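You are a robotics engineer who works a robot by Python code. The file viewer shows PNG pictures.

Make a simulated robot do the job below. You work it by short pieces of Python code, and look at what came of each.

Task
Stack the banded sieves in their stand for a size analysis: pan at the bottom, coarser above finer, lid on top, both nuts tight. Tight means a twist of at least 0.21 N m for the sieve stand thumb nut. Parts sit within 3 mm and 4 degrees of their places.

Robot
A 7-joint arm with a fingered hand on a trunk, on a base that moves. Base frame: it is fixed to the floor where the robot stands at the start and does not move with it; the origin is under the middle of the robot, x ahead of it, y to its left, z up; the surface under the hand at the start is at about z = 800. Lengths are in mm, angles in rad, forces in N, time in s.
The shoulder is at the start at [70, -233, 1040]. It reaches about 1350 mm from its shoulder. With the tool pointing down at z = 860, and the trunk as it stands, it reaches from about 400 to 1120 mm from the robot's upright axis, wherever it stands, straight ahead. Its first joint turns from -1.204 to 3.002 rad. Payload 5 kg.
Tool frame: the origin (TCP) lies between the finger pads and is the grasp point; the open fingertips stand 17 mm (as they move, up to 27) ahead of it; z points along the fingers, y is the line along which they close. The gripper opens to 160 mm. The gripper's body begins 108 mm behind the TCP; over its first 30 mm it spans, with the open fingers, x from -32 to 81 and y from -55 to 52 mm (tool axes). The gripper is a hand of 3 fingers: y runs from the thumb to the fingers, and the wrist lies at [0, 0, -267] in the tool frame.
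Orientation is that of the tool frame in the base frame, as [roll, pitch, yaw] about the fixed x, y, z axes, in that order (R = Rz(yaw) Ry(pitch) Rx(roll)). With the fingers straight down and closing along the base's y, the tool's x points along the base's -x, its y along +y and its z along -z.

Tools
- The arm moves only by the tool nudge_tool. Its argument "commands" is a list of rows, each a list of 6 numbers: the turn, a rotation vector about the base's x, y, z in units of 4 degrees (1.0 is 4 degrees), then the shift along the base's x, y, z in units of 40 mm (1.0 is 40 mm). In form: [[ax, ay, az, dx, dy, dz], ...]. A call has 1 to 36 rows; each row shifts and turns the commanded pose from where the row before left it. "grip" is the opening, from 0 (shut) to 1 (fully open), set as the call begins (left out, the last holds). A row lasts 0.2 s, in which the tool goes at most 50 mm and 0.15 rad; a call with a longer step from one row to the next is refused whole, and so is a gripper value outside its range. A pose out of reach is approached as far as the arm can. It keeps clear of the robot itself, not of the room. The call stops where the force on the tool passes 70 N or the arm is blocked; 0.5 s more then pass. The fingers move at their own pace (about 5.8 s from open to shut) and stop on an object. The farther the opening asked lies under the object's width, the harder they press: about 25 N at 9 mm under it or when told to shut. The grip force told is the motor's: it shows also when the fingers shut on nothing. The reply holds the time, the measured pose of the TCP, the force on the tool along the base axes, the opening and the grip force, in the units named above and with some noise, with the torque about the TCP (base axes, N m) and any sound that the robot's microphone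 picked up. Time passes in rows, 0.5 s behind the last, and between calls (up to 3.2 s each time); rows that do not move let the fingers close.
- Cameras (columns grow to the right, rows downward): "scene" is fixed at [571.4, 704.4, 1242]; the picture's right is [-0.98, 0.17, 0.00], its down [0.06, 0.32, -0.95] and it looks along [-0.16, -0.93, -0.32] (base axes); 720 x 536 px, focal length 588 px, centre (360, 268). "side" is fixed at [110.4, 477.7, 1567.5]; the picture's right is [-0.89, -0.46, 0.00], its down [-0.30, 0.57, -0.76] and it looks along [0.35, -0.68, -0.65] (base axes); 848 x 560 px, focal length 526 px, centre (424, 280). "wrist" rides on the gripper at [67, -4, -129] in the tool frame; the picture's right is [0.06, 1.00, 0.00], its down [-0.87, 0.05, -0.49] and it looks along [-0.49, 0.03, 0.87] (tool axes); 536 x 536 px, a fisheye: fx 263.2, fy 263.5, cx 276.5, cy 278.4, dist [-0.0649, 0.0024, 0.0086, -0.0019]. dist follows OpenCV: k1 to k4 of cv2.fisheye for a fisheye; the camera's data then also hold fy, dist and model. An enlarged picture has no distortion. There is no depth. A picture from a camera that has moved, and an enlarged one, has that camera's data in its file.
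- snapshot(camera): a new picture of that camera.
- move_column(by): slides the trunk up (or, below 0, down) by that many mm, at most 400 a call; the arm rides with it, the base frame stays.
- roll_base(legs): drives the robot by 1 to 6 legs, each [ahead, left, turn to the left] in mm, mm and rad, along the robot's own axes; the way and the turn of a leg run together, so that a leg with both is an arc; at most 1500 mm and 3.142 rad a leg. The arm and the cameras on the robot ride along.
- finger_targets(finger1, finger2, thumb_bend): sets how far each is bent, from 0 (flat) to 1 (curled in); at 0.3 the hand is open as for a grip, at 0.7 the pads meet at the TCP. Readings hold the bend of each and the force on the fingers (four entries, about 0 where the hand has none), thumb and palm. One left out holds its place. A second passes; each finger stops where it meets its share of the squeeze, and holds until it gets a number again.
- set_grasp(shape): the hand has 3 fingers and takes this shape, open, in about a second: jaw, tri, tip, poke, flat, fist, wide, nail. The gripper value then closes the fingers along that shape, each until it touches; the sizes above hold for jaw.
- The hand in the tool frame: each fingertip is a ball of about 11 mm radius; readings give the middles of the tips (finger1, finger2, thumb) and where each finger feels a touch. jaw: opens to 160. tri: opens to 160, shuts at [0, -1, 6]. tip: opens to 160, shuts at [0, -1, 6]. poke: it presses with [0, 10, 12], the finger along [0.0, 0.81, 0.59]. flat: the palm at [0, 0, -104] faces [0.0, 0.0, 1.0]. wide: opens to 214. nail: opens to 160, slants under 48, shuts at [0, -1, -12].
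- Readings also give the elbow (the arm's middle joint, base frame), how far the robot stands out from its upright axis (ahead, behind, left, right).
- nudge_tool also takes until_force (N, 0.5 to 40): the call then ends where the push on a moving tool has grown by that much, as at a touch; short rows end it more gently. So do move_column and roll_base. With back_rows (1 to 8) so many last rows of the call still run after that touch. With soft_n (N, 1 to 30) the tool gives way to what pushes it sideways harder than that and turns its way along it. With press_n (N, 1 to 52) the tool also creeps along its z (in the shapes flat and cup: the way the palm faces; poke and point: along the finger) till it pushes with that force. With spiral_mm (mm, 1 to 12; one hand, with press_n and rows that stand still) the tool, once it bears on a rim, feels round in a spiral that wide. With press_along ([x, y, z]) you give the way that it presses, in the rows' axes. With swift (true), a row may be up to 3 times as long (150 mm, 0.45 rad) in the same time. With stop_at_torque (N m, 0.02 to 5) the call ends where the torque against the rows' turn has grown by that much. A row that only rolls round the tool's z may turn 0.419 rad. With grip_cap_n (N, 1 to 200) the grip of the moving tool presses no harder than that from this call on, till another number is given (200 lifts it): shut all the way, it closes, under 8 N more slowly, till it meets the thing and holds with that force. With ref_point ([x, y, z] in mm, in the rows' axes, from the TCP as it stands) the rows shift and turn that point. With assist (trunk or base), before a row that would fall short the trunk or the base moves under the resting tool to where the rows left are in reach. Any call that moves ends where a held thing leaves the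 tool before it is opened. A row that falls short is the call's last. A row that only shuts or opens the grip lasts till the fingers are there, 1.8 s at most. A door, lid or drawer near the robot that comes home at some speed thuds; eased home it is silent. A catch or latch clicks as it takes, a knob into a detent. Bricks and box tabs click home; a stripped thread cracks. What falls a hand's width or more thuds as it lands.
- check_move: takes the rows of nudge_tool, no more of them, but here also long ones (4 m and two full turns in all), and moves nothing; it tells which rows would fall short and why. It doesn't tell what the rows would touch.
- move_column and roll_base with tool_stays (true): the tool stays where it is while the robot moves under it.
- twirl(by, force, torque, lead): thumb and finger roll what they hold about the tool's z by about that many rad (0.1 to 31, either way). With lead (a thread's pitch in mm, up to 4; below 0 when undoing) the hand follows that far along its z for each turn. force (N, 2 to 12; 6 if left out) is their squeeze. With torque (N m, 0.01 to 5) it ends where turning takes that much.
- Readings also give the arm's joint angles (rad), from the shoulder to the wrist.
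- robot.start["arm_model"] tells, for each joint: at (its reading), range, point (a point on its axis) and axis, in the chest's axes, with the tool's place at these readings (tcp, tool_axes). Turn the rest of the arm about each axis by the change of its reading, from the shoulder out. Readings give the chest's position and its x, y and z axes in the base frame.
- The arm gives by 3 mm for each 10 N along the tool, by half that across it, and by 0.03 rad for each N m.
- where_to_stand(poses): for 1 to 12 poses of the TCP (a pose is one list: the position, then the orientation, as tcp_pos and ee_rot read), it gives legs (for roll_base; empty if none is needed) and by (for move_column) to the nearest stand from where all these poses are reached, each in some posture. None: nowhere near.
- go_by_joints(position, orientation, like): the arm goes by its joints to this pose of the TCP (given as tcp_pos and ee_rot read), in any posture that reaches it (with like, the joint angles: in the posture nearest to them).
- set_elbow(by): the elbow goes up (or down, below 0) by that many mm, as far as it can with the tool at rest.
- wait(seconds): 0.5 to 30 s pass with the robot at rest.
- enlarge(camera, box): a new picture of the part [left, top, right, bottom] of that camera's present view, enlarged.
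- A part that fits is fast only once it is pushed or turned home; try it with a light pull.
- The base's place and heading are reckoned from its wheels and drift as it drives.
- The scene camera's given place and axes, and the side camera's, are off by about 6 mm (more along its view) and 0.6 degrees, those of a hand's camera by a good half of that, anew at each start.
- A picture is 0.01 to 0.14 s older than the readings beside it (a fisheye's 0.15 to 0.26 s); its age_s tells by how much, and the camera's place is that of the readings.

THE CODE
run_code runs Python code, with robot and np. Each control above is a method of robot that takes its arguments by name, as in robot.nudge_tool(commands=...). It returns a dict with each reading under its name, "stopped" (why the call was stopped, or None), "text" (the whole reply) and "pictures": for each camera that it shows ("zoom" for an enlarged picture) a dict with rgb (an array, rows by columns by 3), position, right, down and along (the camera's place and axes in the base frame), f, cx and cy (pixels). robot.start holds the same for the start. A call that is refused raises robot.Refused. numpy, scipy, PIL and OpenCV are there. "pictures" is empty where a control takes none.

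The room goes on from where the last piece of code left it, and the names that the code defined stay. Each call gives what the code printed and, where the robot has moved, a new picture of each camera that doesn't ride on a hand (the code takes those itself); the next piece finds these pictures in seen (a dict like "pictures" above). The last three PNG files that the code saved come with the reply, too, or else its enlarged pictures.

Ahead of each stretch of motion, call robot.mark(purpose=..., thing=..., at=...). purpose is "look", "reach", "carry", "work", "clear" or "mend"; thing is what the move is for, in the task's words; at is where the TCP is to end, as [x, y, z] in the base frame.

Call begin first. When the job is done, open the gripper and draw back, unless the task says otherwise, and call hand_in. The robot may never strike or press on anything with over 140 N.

Request:
begin()

```text
The code runs in /workdir/runs/start0.
t: 0.0
tcp_pos: [554.9, -580.1, 1200.8]
ee_rot: [3.141, 0.008, -3.14]
force: [-0.8, 0.5, 0.8]
torque: [0.0, -0.03, 0.01]
finger_gap: 159.8
gripper_force: 0.0
shape: jaw
bend: [0.3, 0.3, 0.3]
finger forces: [0.0, 0.0, 0.0, 0.0, 0.0, 0.0]
fingertips: [[15.4, 90.0, 6.5], [-15.6, 90.1, 6.8], [0.5, -92.4, 5.1]]
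joint angles: [0.002, 2.564, 0.093, 1.695, -1.463, 0.99, 0.236]
elbow: [105.1, -538.7, 1512.9]
trunk travel left (down, up): [-430.0, 510.0]
robot x, y, heading: [0.8, -4.1, 0.003]
stands out: [601.0, 280.0, 280.0, 685.0]
chest position: [2.6, -3.8, 1040.1]
chest axes: [[1.0, 0.0, -0.0023], [0.0, 1.0, 0.0048], [0.0023, -0.0048, 1.0]]
at 0 s; pictures: scene, side
```

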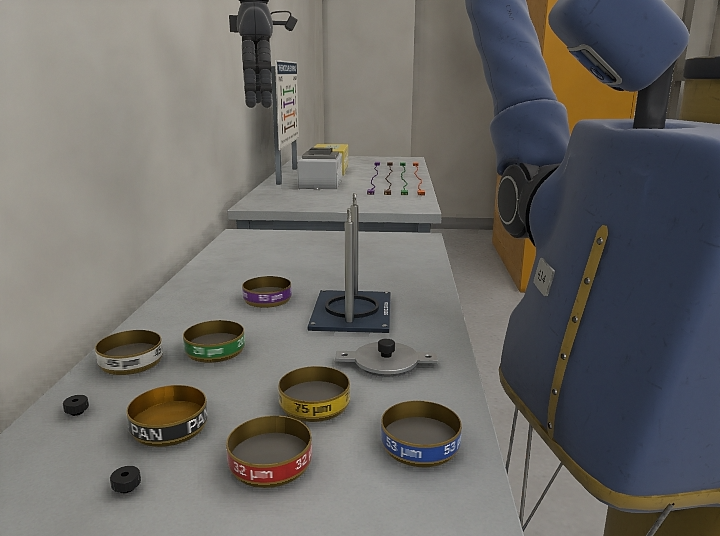

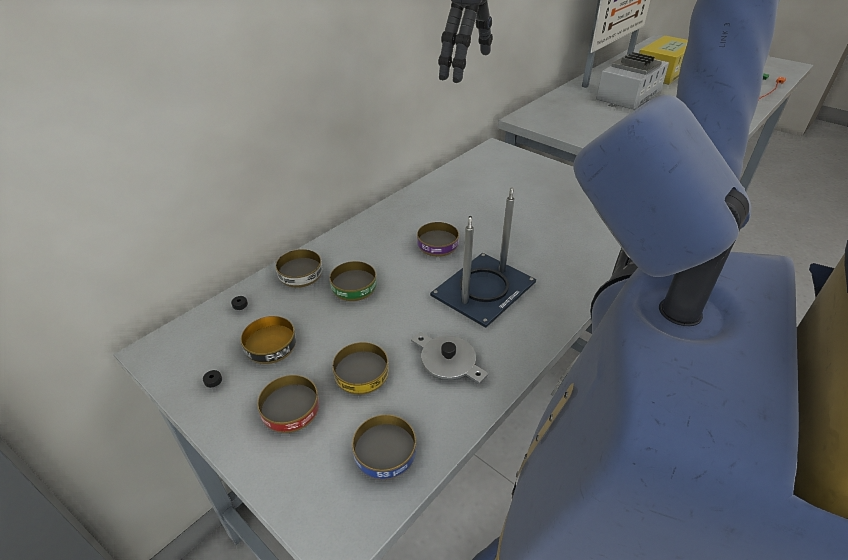

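```python
from PIL import Image
import os
print(robot.start.keys())
for k,v in robot.start.items():
    if k not in('pictures','text'): print(k,v)
for k,v in robot.start['pictures'].items():
    print(k,{a:b for a,b in v.items() if a!='rgb'})
def zoom(cam,box,name):
    r=robot.enlarge(camera=cam,box=box)
    p=r['pictures']['zoom']
    Image.fromarray(p['rgb']).save(name)
    return p
z1=zoom('scene',[85,260,305,400],'z1.png')
z2=zoom('scene',[110,360,480,500],'z2.png')
z3=zoom('scene',[280,180,460,390],'z3.png')
print({a:b for a,b in z1.items() if a!='rgb'}, z1['rgb'].shape)
```

```text
dict_keys(['stopped', 'text', 't', 'tcp_pos', 'ee_rot', 'force', 'torque', 'finger_gap', 'gripper_force', 'shape', 'bend', 'finger forces', 'fingertips', 'joint angles', 'elbow', 'trunk travel left (down, up)', 'robot x, y, heading', 'stands out', 'chest position', 'chest axes', 'pictures', 'arm_model'])
stopped None
t 0.0
tcp_pos [554.9, -580.1, 1200.8]
ee_rot [3.141, 0.008, -3.14]
force [-0.8, 0.5, 0.8]
torque [0.0, -0.03, 0.01]
finger_gap 159.8
gripper_force 0.0
shape jaw
bend [0.3, 0.3, 0.3]
finger forces [0.0, 0.0, 0.0, 0.0, 0.0, 0.0]
fingertips [[15.4, 90.0, 6.5], [-15.6, 90.1, 6.8], [0.5, -92.4, 5.1]]
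joint angles [0.002, 2.564, 0.093, 1.695, -1.463, 0.99, 0.236]
elbow [105.1, -538.7, 1512.9]
trunk travel left (down, up) [-430.0, 510.0]
robot x, y, heading [0.8, -4.1, 0.003]
stands out [601.0, 280.0, 280.0, 685.0]
chest position [2.6, -3.8, 1040.1]
chest axes [[1.0, 0.0, -0.0023], [0.0, 1.0, 0.0048], [0.0023, -0.0048, 1.0]]
arm_model {'at': [0.00209, 2.56424, 0.09233, 1.69437, -1.46189, 0.98925, 0.23579], 'range': [[-1.15192, 2.96706], [-0.40143, 2.56563], [-2.56563, 2.56563], [0.03491, 2.51327], [-1.46608, 1.46608], [-2.00713, 2.00713], [-3.00197, 3.00197]], 'point': [[67.7, -140.3, 1.4], [67.7, -228.2, 1.8], [67.0, -319.5, 143.4], [103.1, -529.5, 475.9], [526.8, -488.4, 486.5], [545.8, -565.4, 435.5], [546.4, -565.8, 380.5]], 'axis': [[0.0, -1.0, 0.0048], [-1.0, 0.0, -0.0044], [-0.0037, -0.5417, 0.8405], [-0.0946, 0.837, 0.539], [0.1191, -0.528, 0.8408], [0.9722, 0.2338, 0.0091], [0.0111, -0.0072, -0.9999]], 'slides': [False, False, False, False, False, False, False], 'tcp': [548.8, -567.3, 168.8], 'tool_axes': [[-0.9999, -0.0002, -0.0111], [-0.0001, 1.0, -0.0072], [0.0111, -0.0072, -0.9999]]}
scene {'position': array([ 571.4,  704.4, 1242. ]), 'right': array([-0.9849,  0.173 ,  0.    ]), 'down': array([ 0.0558,  0.3179, -0.9465]), 'along': array([-0.1638, -0.9322, -0.3227]), 'f': 588.2, 'cx': 360.0, 'cy': 268.0, 'age_s': 0.033}
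wrist {'position': array([ 484.9, -583.5, 1327.9]), 'right': array([-0.0622,  0.998 ,  0.0029]), 'down': array([0.8661, 0.0525, 0.4972]), 'along': array([ 0.496 ,  0.0335, -0.8677]), 'f': 263.2, 'cx': 276.5, 'cy': 278.4, 'fy': 263.5, 'dist': array([-0.0649,  0.0024,  0.0086, -0.0019]), 'model': 'fisheye', 'age_s': 0.19}
side {'position': array([ 110.4,  477.7, 1567.5]), 'right': array([-0.8878, -0.4603,  0.    ]), 'down': array([-0.2979,  0.5746, -0.7623]), 'along': array([ 0.3509, -0.6768, -0.6472]), 'f': 526.1, 'cx': 424.0, 'cy': 280.0, 'age_s': 0.025}
{'position': array([ 571.4,  704.4, 1242. ]), 'right': array([-0.9849,  0.173 ,  0.    ]), 'down': array([ 0.0558,  0.3179, -0.9465]), 'along': array([-0.1638, -0.9322, -0.3227]), 'f': 1925.1, 'cx': 900.0, 'cy': 65.1, 'age_s': 0.033} (536, 720, 3)
at 0 s; pictures: z1.png, z2.png, z3.png
```

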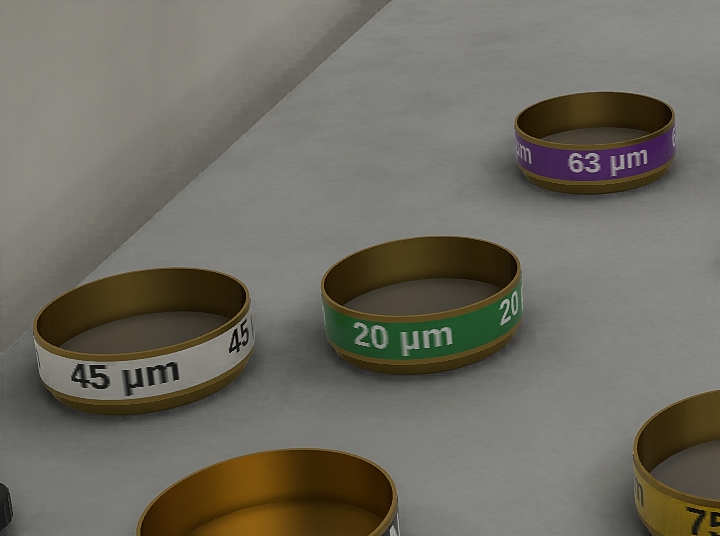

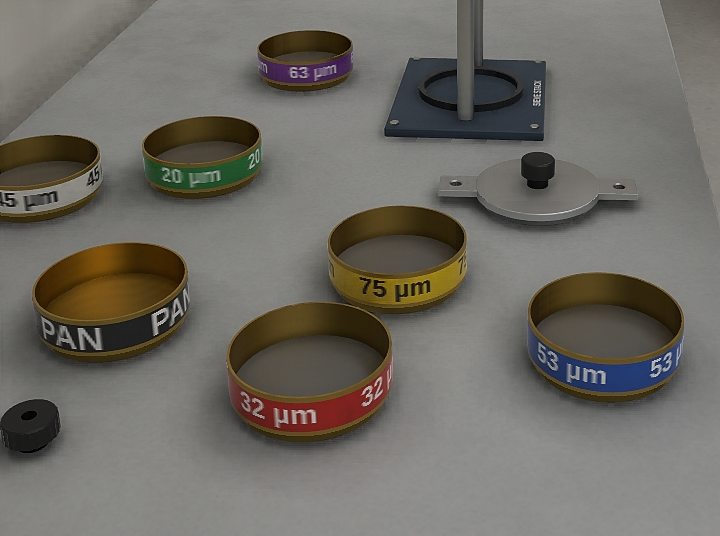

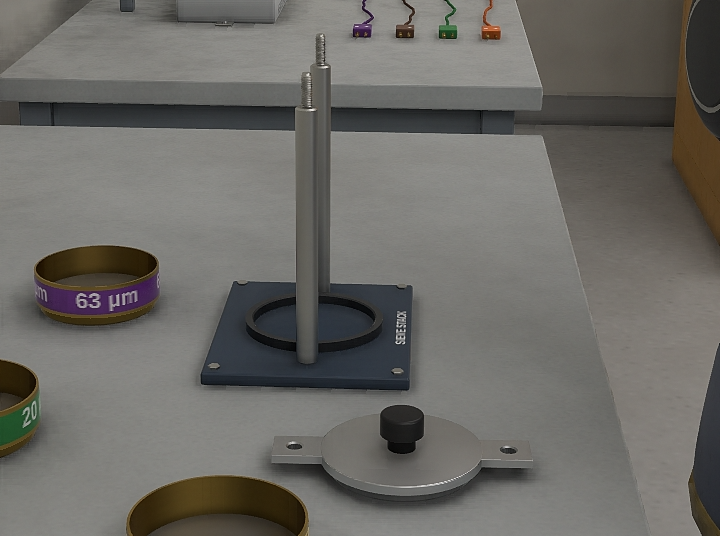

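```python
import cv2
Z={}
def zc(cam,c,w,name,save=True):
    W,H=(720,536) if cam=='scene' else (848,560) if cam=='side' else (536,536)
    h=w*H/W
    box=[int(round(x)) for x in [c[0]-w/2,c[1]-h/2,c[0]+w/2,c[1]+h/2]]
    r=robot.enlarge(camera=cam,box=box)
    p=r['pictures']['zoom']; Z[name]=p
    if save: Image.fromarray(p['rgb']).save(name+'.png')
    return p
zc('scene',[386,354],120,'lid_sc')
zc('side',[450,357],130,'lid_si')
zc('side',[484,256],220,'stand_si')
```

```text
at 0 s; pictures: lid_sc.png, lid_si.png, stand_si.png
```

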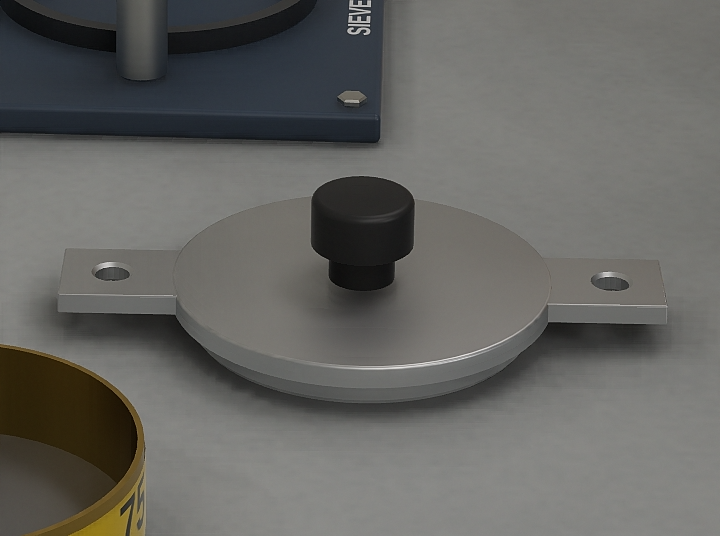

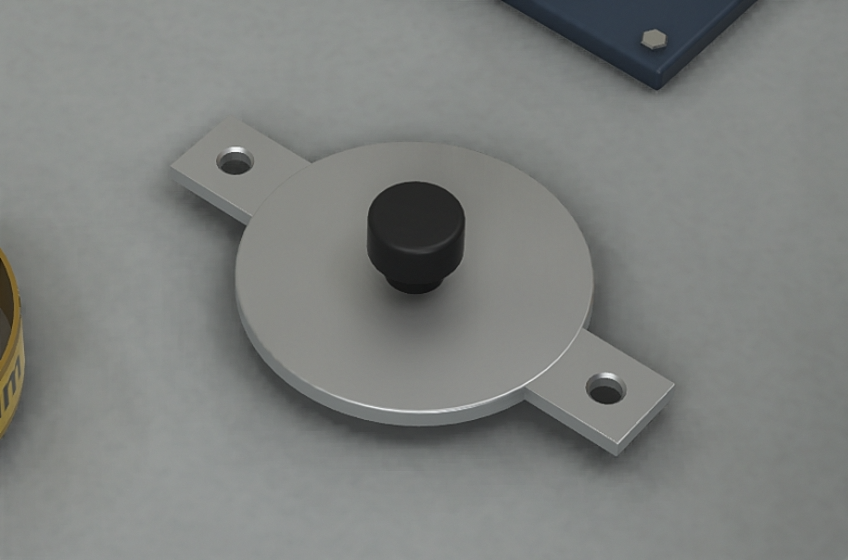

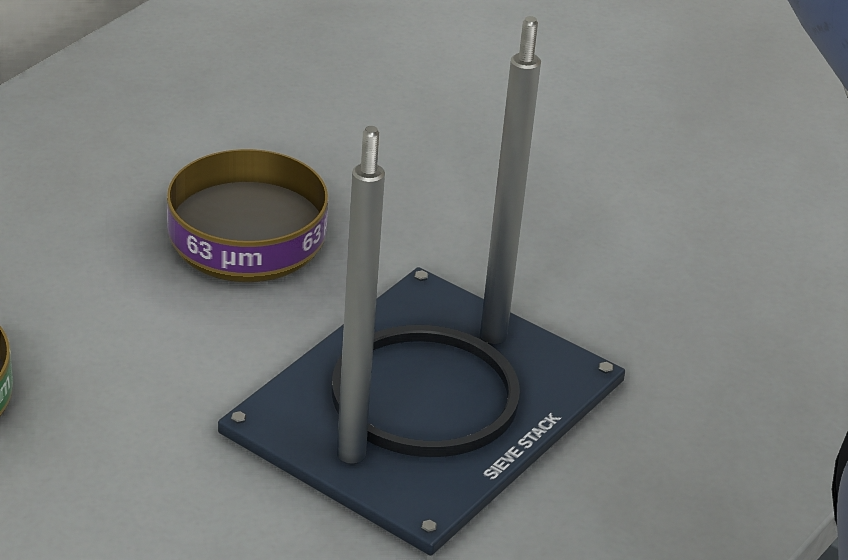

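```python
zc('scene',[125,478],100,'nutA_sc')
zc('scene',[76,405],100,'nutB_sc')
zc('scene',[352,215],100,'posts_sc')
```

```text
at 0 s; pictures: nutA_sc.png, nutB_sc.png, posts_sc.png
```

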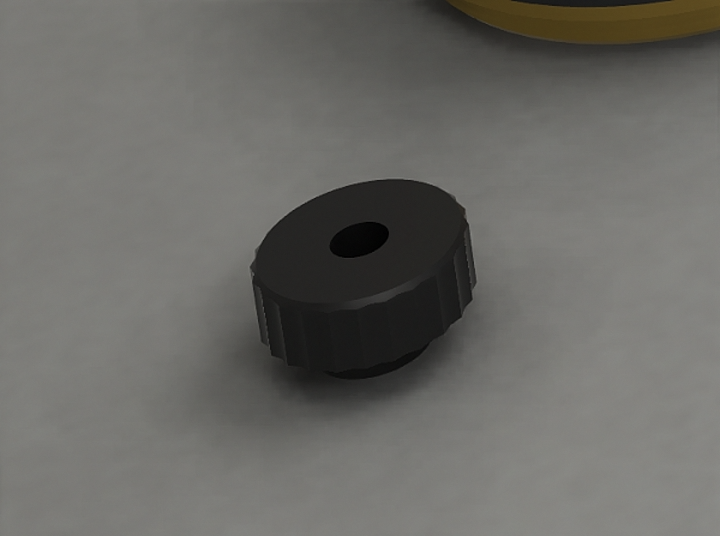

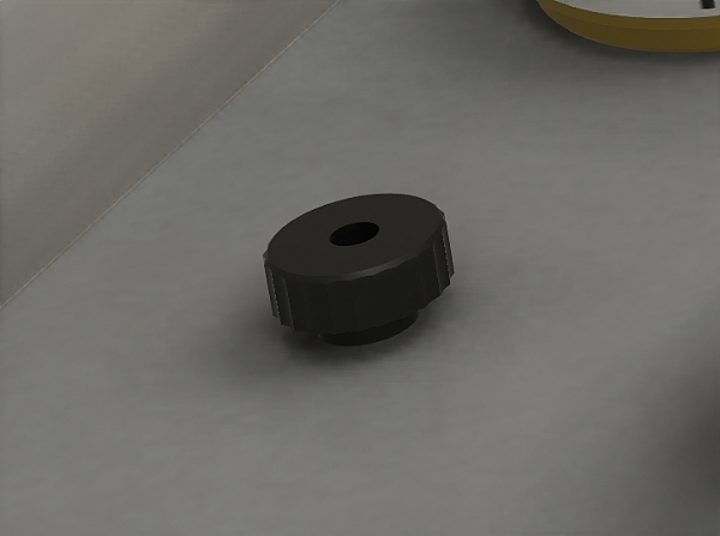

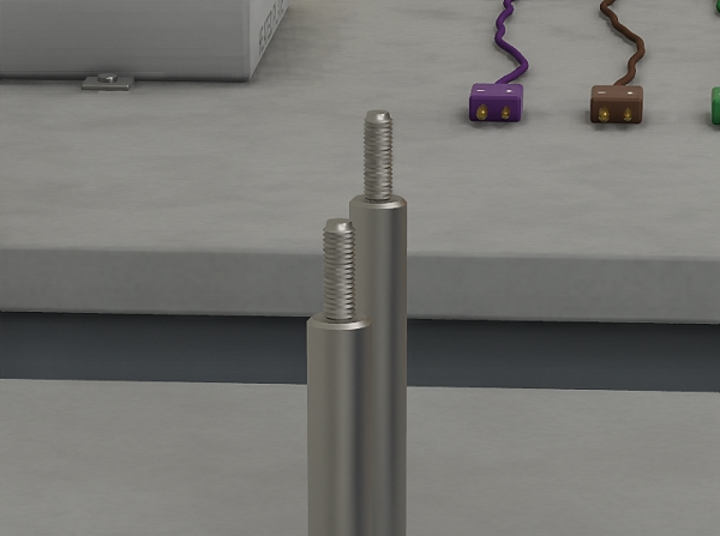

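```python
zc('side',[212,378],110,'nutA_si')
zc('side',[239,303],110,'nutB_si')
zc('side',[491,208],130,'posts_si')
def ray(p,uv):
    d=p['along']+p['right']*(uv[0]-p['cx'])/p['f']+p['down']*(uv[1]-p['cy'])/p.get('fy',p['f'])
    return np.array(p['position'],float),d/np.linalg.norm(d)
def tri(*obs):
    A=np.zeros((3,3));b=np.zeros(3);R=[]
    for p,uv in obs:
        o,d=ray(p,uv);M=np.eye(3)-np.outer(d,d);A+=M;b+=M@o;R.append((o,M))
    x=np.linalg.solve(A,b)
    return x,[round(float(np.linalg.norm(M@(x-o))),2) for o,M in R]
def onz(p,uv,z):
    o,d=ray(p,uv);return o+d*(z-o[2])/d[2]
def proj(p,X):
    v=np.asarray(X,float)-p['position'];z=v@p['along']
    return np.stack([p['cx']+p['f']*(v@p['right'])/z,p['cy']+p.get('fy',p['f'])*(v@p['down'])/z],-1)
np.set_printoptions(precision=2,suppress=True,linewidth=150)
print('lid hole1',tri((Z['lid_sc'],(111,270)),(Z['lid_si'],(235,160))))
print('lid hole2',tri((Z['lid_sc'],(610,281)),(Z['lid_si'],(606,388))))
print('knob',tri((Z['lid_sc'],(363,198)),(Z['lid_si'],(416,216))))
print('post near',tri((Z['posts_sc'],(338,221)),(Z['stand_si'],(372,129))))
print('post far',tri((Z['posts_sc'],(378,113)),(Z['stand_si'],(531,19))))
for k in Z: print(k,Z[k]['f'],Z[k]['cx'],Z[k]['cy'],Z[k]['rgb'].shape)
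```

```text
lid hole1 (array([ 447.94, -162.91,  795.09]), [3.33, 3.33])
lid hole2 (array([ 312.57, -134.06,  793.84]), [2.86, 2.86])
knob (array([ 380.09, -147.71,  818.73]), [3.34, 3.34])
post near (array([ 416.4 , -308.87, 1008.  ]), [4.57, 4.57])
post far (array([ 383.58, -447.97, 1006.17]), [5.14, 5.14])
lid_sc 3503.2 205.2 -244.2 (536, 720, 3)
lid_si 3425.5 254.7 -221.4 (560, 848, 3)
stand_si 2017.7 193.9 372.1 (560, 848, 3)
nutA_sc 4235.2 2052.0 -1244.0 (536, 720, 3)
nutB_sc 4235.2 2404.8 -718.4 (536, 720, 3)
posts_sc 4235.2 417.6 649.6 (536, 720, 3)
nutA_si 4055.4 2058.3 -475.5 (560, 848, 3)
nutB_si 4055.4 1850.2 102.7 (560, 848, 3)
posts_si 3425.5 -12.3 748.8 (560, 848, 3)
at 0 s; pictures: nutA_si.png, nutB_si.png, posts_si.png
```

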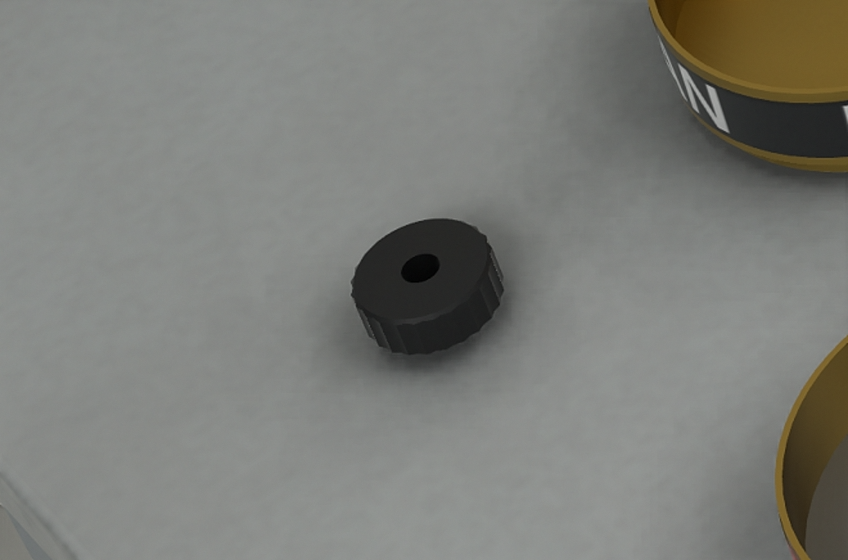

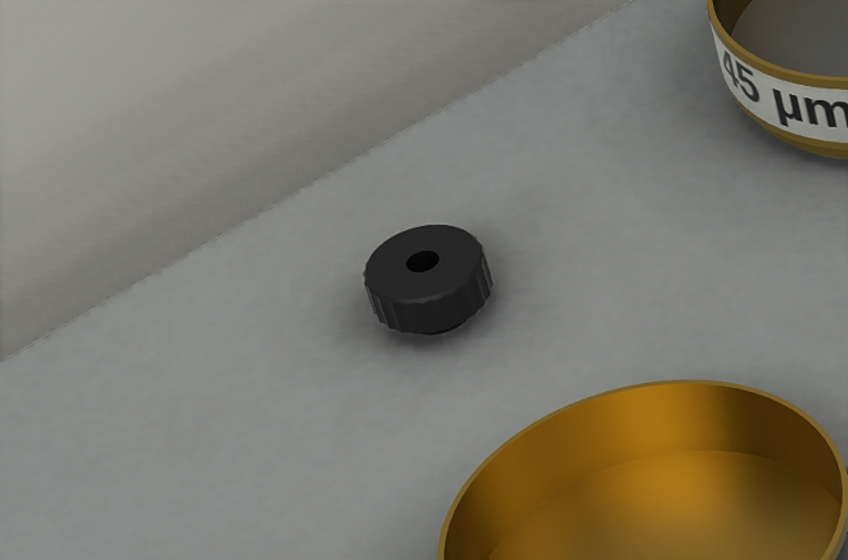

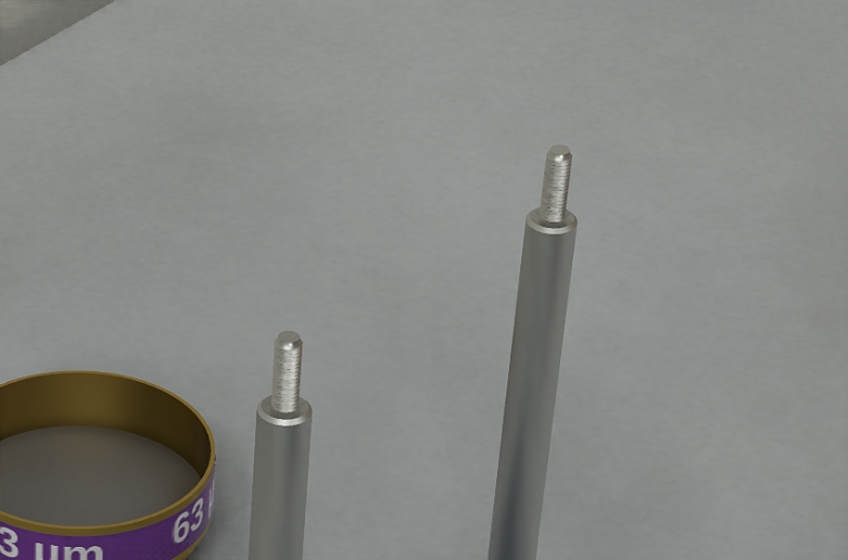

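```python
zc('scene',[262,58],150,'hand_sc0')
zc('side',[466,50],150,'hand_si0')
r=robot.snapshot(camera='wrist'); W0=r['pictures']['wrist']; Image.fromarray(W0['rgb']).resize((1072,1072),Image.LANCZOS).save('w0.png')
print(r['text'])
```

```text
taken
at 0 s; pictures: hand_sc0.png, hand_si0.png, w0.png
```

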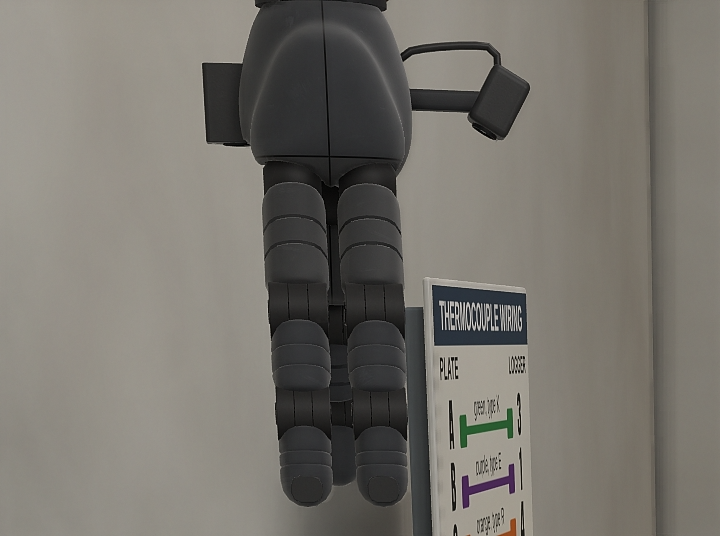

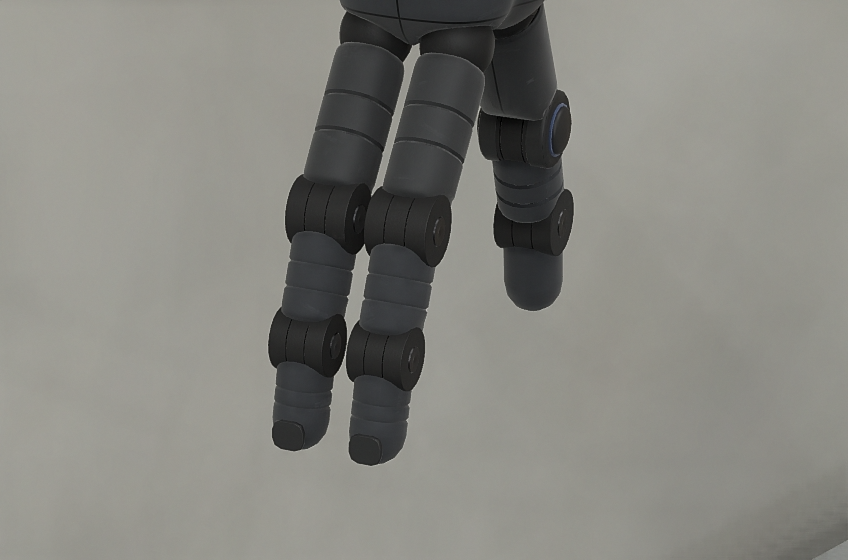

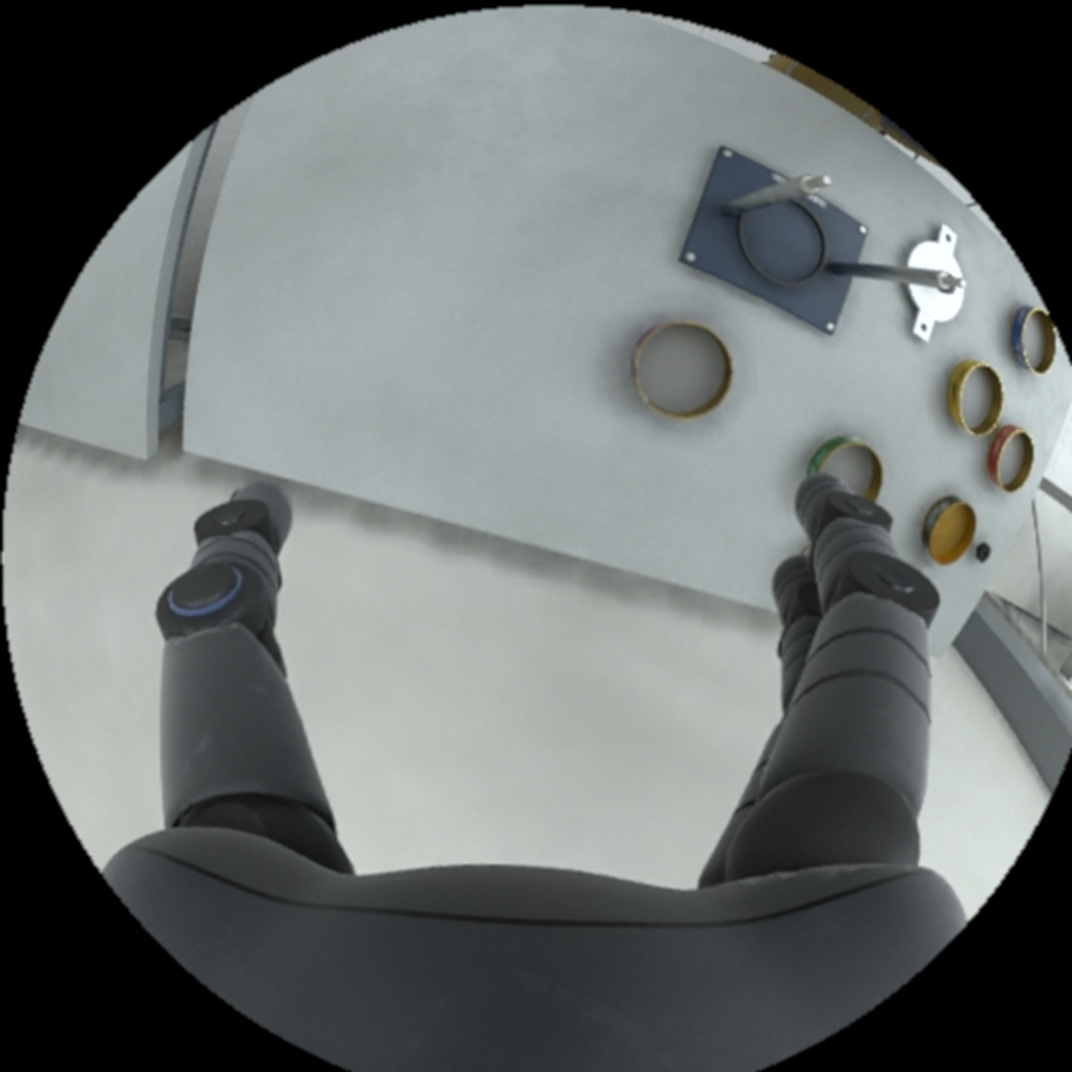

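```python
S0=robot.start['pictures']['scene'];D0=robot.start['pictures']['side']
px={'pan':((167,404),(268,333)),'s20':((214,333),(353,275)),'s32':((270,438),(288,398)),'s45':((129,343),(299,263)),'s53':((421,421),(384,441)),'s63':((267,285),(437,234)),'s75':((314,383),(361,362))}
for k,(a,b) in px.items():
    print(k,tri((S0,a),(D0,b)))
    zc('scene',[a[0],a[1]+10],120,k+'_sc',False); zc('side',[b[0],b[1]+5],140,k+'_si',False)
print('nutA',tri((Z['nutA_sc'],(359,239)),(Z['nutA_si'],(420,268))))
print('nutB',tri((Z['nutB_sc'],(354,234)),(Z['nutB_si'],(422,261))))
for uv in [(115,353),(492,138),(372,559),(620,250)]: print('table',onz(D0,uv,780))
for uv in [(225,229),(441,233),(0,432),(524,535)]: print('table',onz(S0,uv,780))
Image.fromarray(Z['pan_sc']['rgb']).save('a.png');Image.fromarray(Z['s32_sc']['rgb']).save('b.png');Image.fromarray(Z['s63_sc']['rgb']).save('c.png')
```

```text
pan (array([709.82, -18.27, 818.26]), [4.22, 4.22])
s20 (array([ 662.45, -248.05,  813.41]), [5.1, 5.1])
s32 (array([575.52,  88.92, 821.46]), [3.06, 3.06])
s45 (array([ 797.04, -227.97,  814.28]), [3.61, 3.61])
s53 (array([386.  ,  84.36, 820.16]), [2.57, 2.57])
s63 (array([ 566.85, -477.44,  811.31]), [5.56, 5.56])
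s75 (array([509.7 , -40.95, 816.67]), [3.38, 3.38])
nutA (array([740.67, 106.57, 805.58]), [3.15, 3.15])
nutB (array([842.35, -75.88, 802.6 ]), [3.47, 3.47])
table [979.51 136.   780.  ]
table [  675.11 -1112.45   780.  ]
table [320.61 233.1  780.  ]
table [ 158.84 -671.53  780.  ]
table [  675.46 -1060.44   780.  ]
table [  46.32 -903.86  780.  ]
table [929.4  -43.37 780.  ]
table [317.74 250.19 780.  ]
at 0 s; pictures: a.png, b.png, c.png
```

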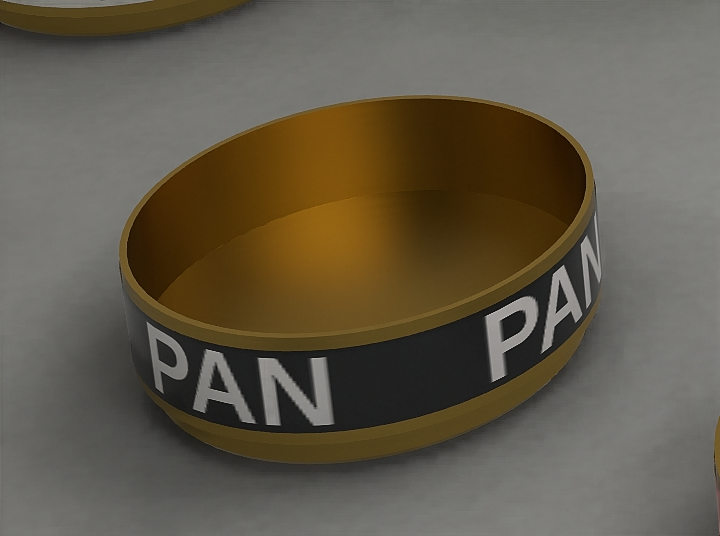

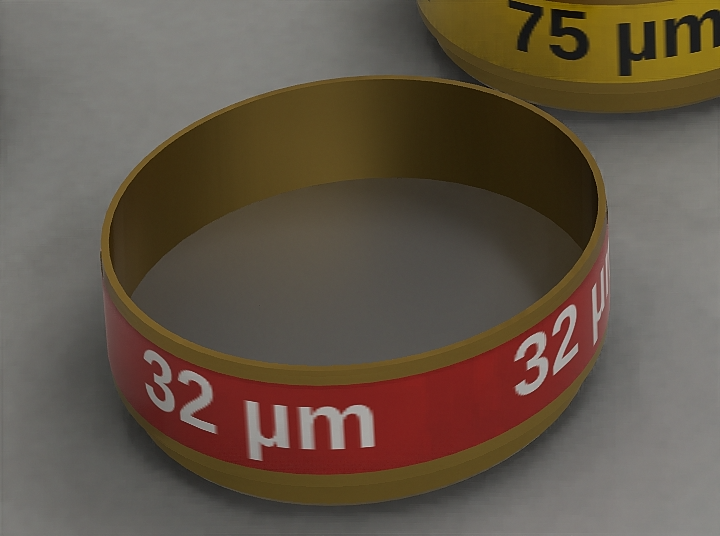

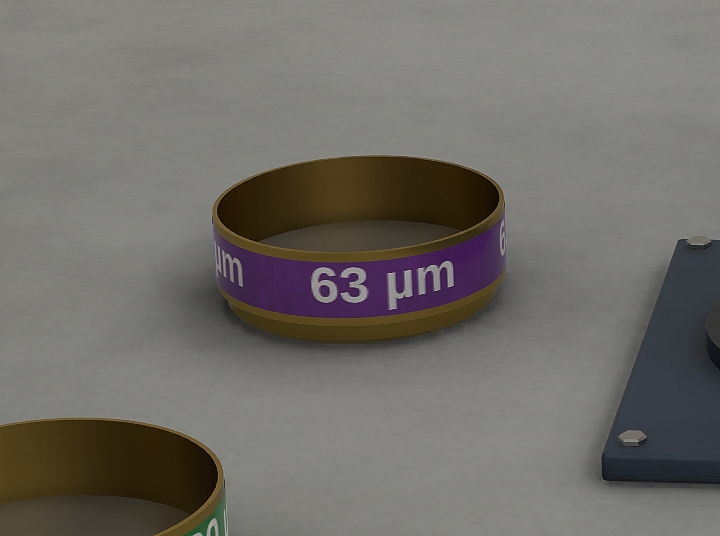

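```python
from scipy.optimize import least_squares, minimize
from scipy.ndimage import map_coordinates, gaussian_filter
from scipy.spatial.transform import Rotation as Rot
def lab(p,s=0.8):
    L=cv2.cvtColor(p['rgb'].astype(np.float32)/255,cv2.COLOR_RGB2Lab)
    return np.stack([gaussian_filter(L[...,i],s) for i in range(3)],-1)
def samp(im,uv):
    uv=np.asarray(uv)-0.5
    if im.ndim==2: return map_coordinates(im,[uv[...,1],uv[...,0]],order=1,mode='nearest')
    return np.stack([map_coordinates(im[...,i],[uv[...,1],uv[...,0]],order=1,mode='nearest') for i in range(im.shape[2])],-1)
def circ(c,r,th): return np.stack([c[0]+r*np.cos(th),c[1]+r*np.sin(th),c[2]+0*th],-1)
def gmag(p,s):
    L=lab(p,s);gy,gx=np.gradient(L,axis=(0,1));return np.sqrt((gx**2+gy**2).sum(-1))
def edges(p,c,r,th,win,L=None,w=(1,1,1),sign=0):
    if L is None:L=lab(p)
    uv=proj(p,circ(c,r,th));t=proj(p,circ(c,r,th+1e-3))-uv;t/=np.linalg.norm(t,axis=1,keepdims=True)
    n=np.stack([t[:,1],-t[:,0]],-1); n*=np.sign(((uv-proj(p,c))*n).sum(1))[:,None]
    s=np.arange(-win,win+.01,.25)
    P=samp(L,uv[:,None]+s[None,:,None]*n[:,None])
    g=np.gradient(P,axis=1)*4
    G=np.sqrt(((g*np.array(w))**2).sum(-1)) if sign==0 else sign*(g*np.array(w)).sum(-1)
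    i=G.argmax(1);H,Wd=L.shape[:2]
    pts=uv+s[i][:,None]*n
    ok=(i>0)&(i<len(s)-1)&(G.max(1)>1.0)&(pts[:,0]>3)&(pts[:,0]<Wd-3)&(pts[:,1]>3)&(pts[:,1]<H-3)
    return pts[ok]
def onzs(p,uv,z):
    uv=np.asarray(uv,float)
    d=p['along']+np.outer((uv[:,0]-p['cx'])/p['f'],p['right'])+np.outer((uv[:,1]-p['cy'])/p.get('fy',p['f']),p['down'])
    return p['position']+d*((z-p['position'][2])/d[:,2])[:,None]
def rimfit(p,c0,R0=46,dw=2.0,wins=(25,12,5,3)):
    L=lab(p);c=np.array(c0,float);R=R0
    for win in wins:
        v=c-p['position'];a=np.arctan2(v[1],v[0])
        eo=edges(p,c,R,a+np.linspace(-1.45,1.45,90),win,L,(0,0,1),-1)
        ei=edges(p,c,R-dw,a+np.pi+np.linspace(-1.5,1.5,90),min(win,12),L,(0.7,0,1),1)
        Xo=onzs(p,eo,c[2]);Xi=onzs(p,ei,c[2])
        f=lambda q:np.r_[np.linalg.norm(Xo[:,:2]-q[:2],axis=1)-q[2],np.linalg.norm(Xi[:,:2]-q[:2],axis=1)-q[2]+dw]
        s=least_squares(f,[c[0],c[1],R],loss='cauchy',f_scale=0.2);c[:2]=s.x[:2];R=s.x[2]
    res=f(s.x)
    return c,R,eo[np.abs(res[:len(eo)])<.5],ei[np.abs(res[len(eo):])<.5],np.median(np.abs(res))
def draw(p,curves=(),pts=()):
    im=p['rgb'].copy()
    for X in curves:
        cv2.polylines(im,[np.round((proj(p,X)-.5)*16).astype(np.int32)],False,(0,255,0),1,cv2.LINE_AA,4)
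    for q in pts:
        for u in q: cv2.circle(im,(int(u[0]),int(u[1])),1,(255,0,255),-1)
    return im
TH=np.linspace(0,2*np.pi,120)
RIM={};ims={'sc':[],'si':[]}
for k,(a,b) in px.items():
    for cam,P0,uv in(('sc',S0,a),('si',D0,b)):
        p=Z[k+'_'+cam];c,R,eo,ei,m=rimfit(p,onz(P0,uv,818),47)
        RIM[k,cam]=(p,eo,ei);print(k,cam,c,round(R,2),len(eo),len(ei),round(m,3))
        ims[cam].append(cv2.resize(draw(p,[circ(c,R,TH)],[eo,ei]),None,fx=.6,fy=.6,interpolation=cv2.INTER_AREA))
for cam in ims:
    l=ims[cam]+[ims[cam][0]*0]*2
    Image.fromarray(np.vstack([np.hstack(l[i:i+3]) for i in(0,3,6)])).save(cam+'.png')
```

```text
pan sc [706.25 -11.79 818.  ] 50.32 90 67 0.173
pan si [713.4  -18.78 818.  ] 51.25 90 90 0.131
s20 sc [ 658.21 -232.27  818.  ] 50.04 86 56 0.218
s20 si [ 664.2  -246.87  818.  ] 51.43 90 90 0.157
s32 sc [574.51  89.76 818.  ] 50.39 90 80 0.161
s32 si [581.03  85.34 818.  ] 51.29 90 90 0.097
s45 sc [ 792.32 -214.55  818.  ] 50.17 86 64 0.227
s45 si [ 800.   -227.78  818.  ] 51.39 90 90 0.141
s53 sc [384.27  86.22 818.  ] 50.2 90 76 0.168
s53 si [388.25  81.73 818.  ] 51.37 90 90 0.092
s63 sc [ 563.95 -452.45  818.  ] 49.72 73 58 0.296
s63 si [ 567.08 -477.72  818.  ] 51.59 85 90 0.117
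s75 sc [507.84 -33.18 818.  ] 50.15 90 73 0.185
s75 si [512.63 -41.13 818.  ] 51.38 90 90 0.109
at 0 s; pictures: sc.png, si.png
```

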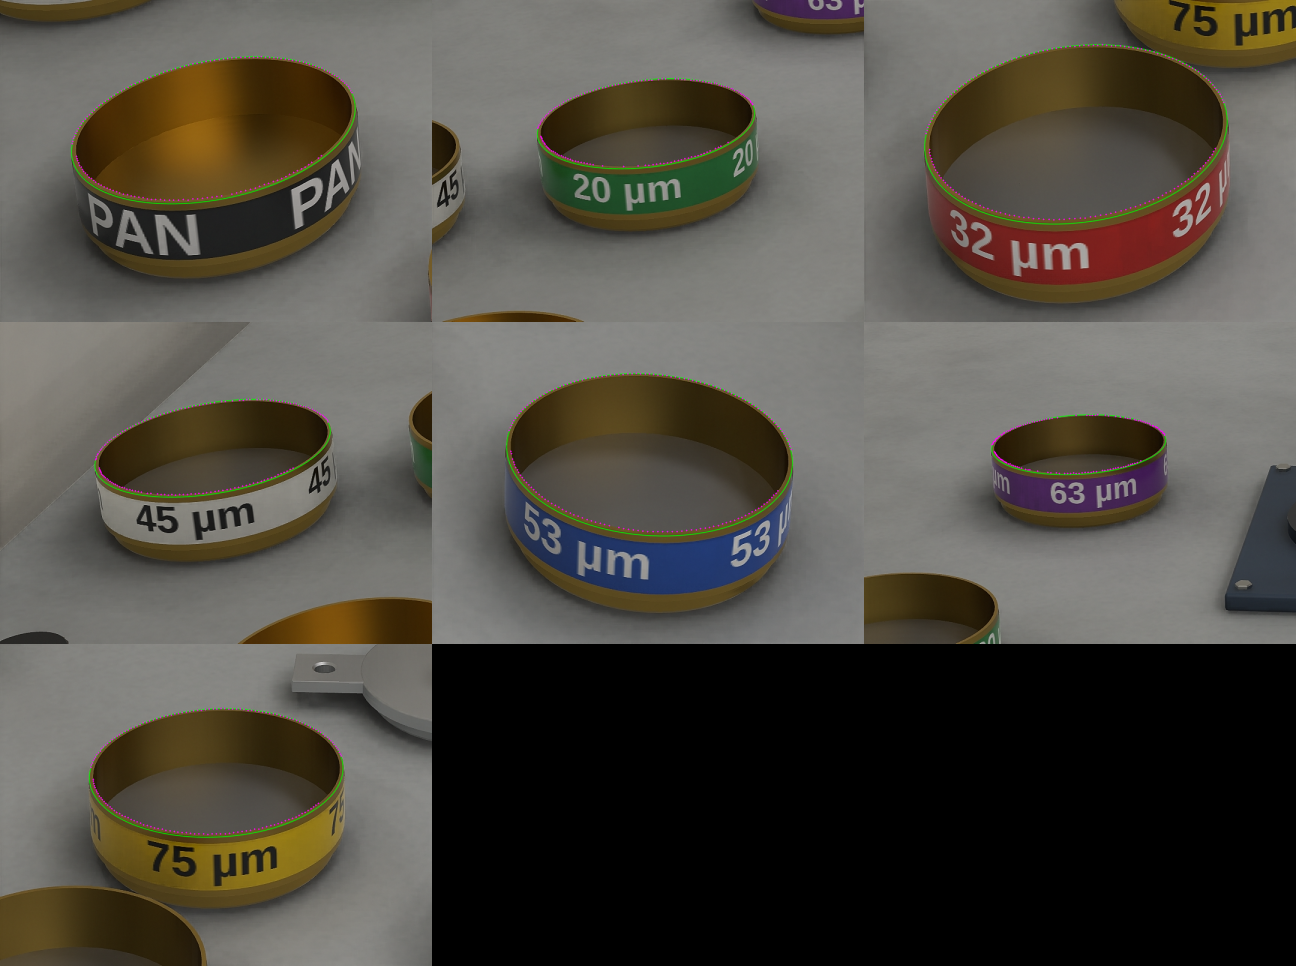

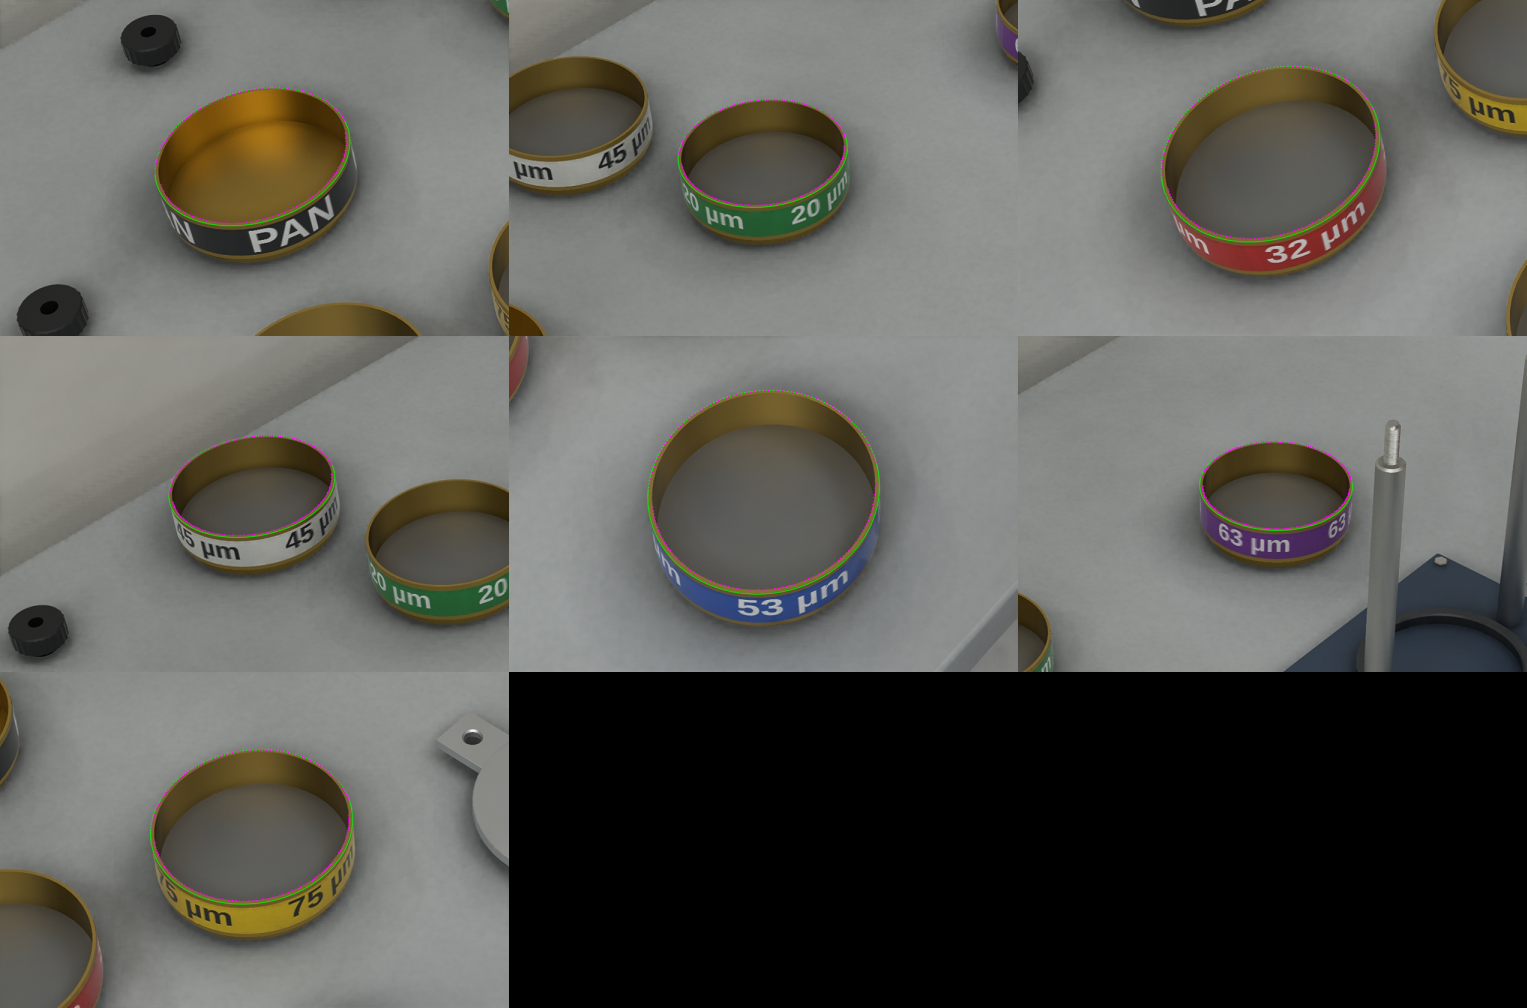

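```python
p=zc('wrist',[410,120],160,'stand_w0'); print({a:b for a,b in p.items() if a!='rgb'})
p=zc('wrist',[341,185],90,'s63_w0')
zc('scene',[350,305],120,'base_sc',False)
zc('side',[484,290],130,'base_si',False)
a=Z['base_sc']['rgb'];b=Z['base_si']['rgb']
Image.fromarray(np.hstack([a,b[:536]])).save('c.png')
Image.fromarray(Z['stand_w0']['rgb']).resize((1072,1072),Image.LANCZOS).save('stand_w0.png')
```

```text
{'position': array([ 484.9, -583.5, 1327.9]), 'right': array([-0.06,  1.  ,  0.  ]), 'down': array([0.87, 0.05, 0.5 ]), 'along': array([ 0.5 ,  0.03, -0.87]), 'f': 277.7, 'cx': -59.7, 'cy': 595.4, 'age_s': 0.19}
at 0 s; pictures: s63_w0.png, c.png, stand_w0.png
```

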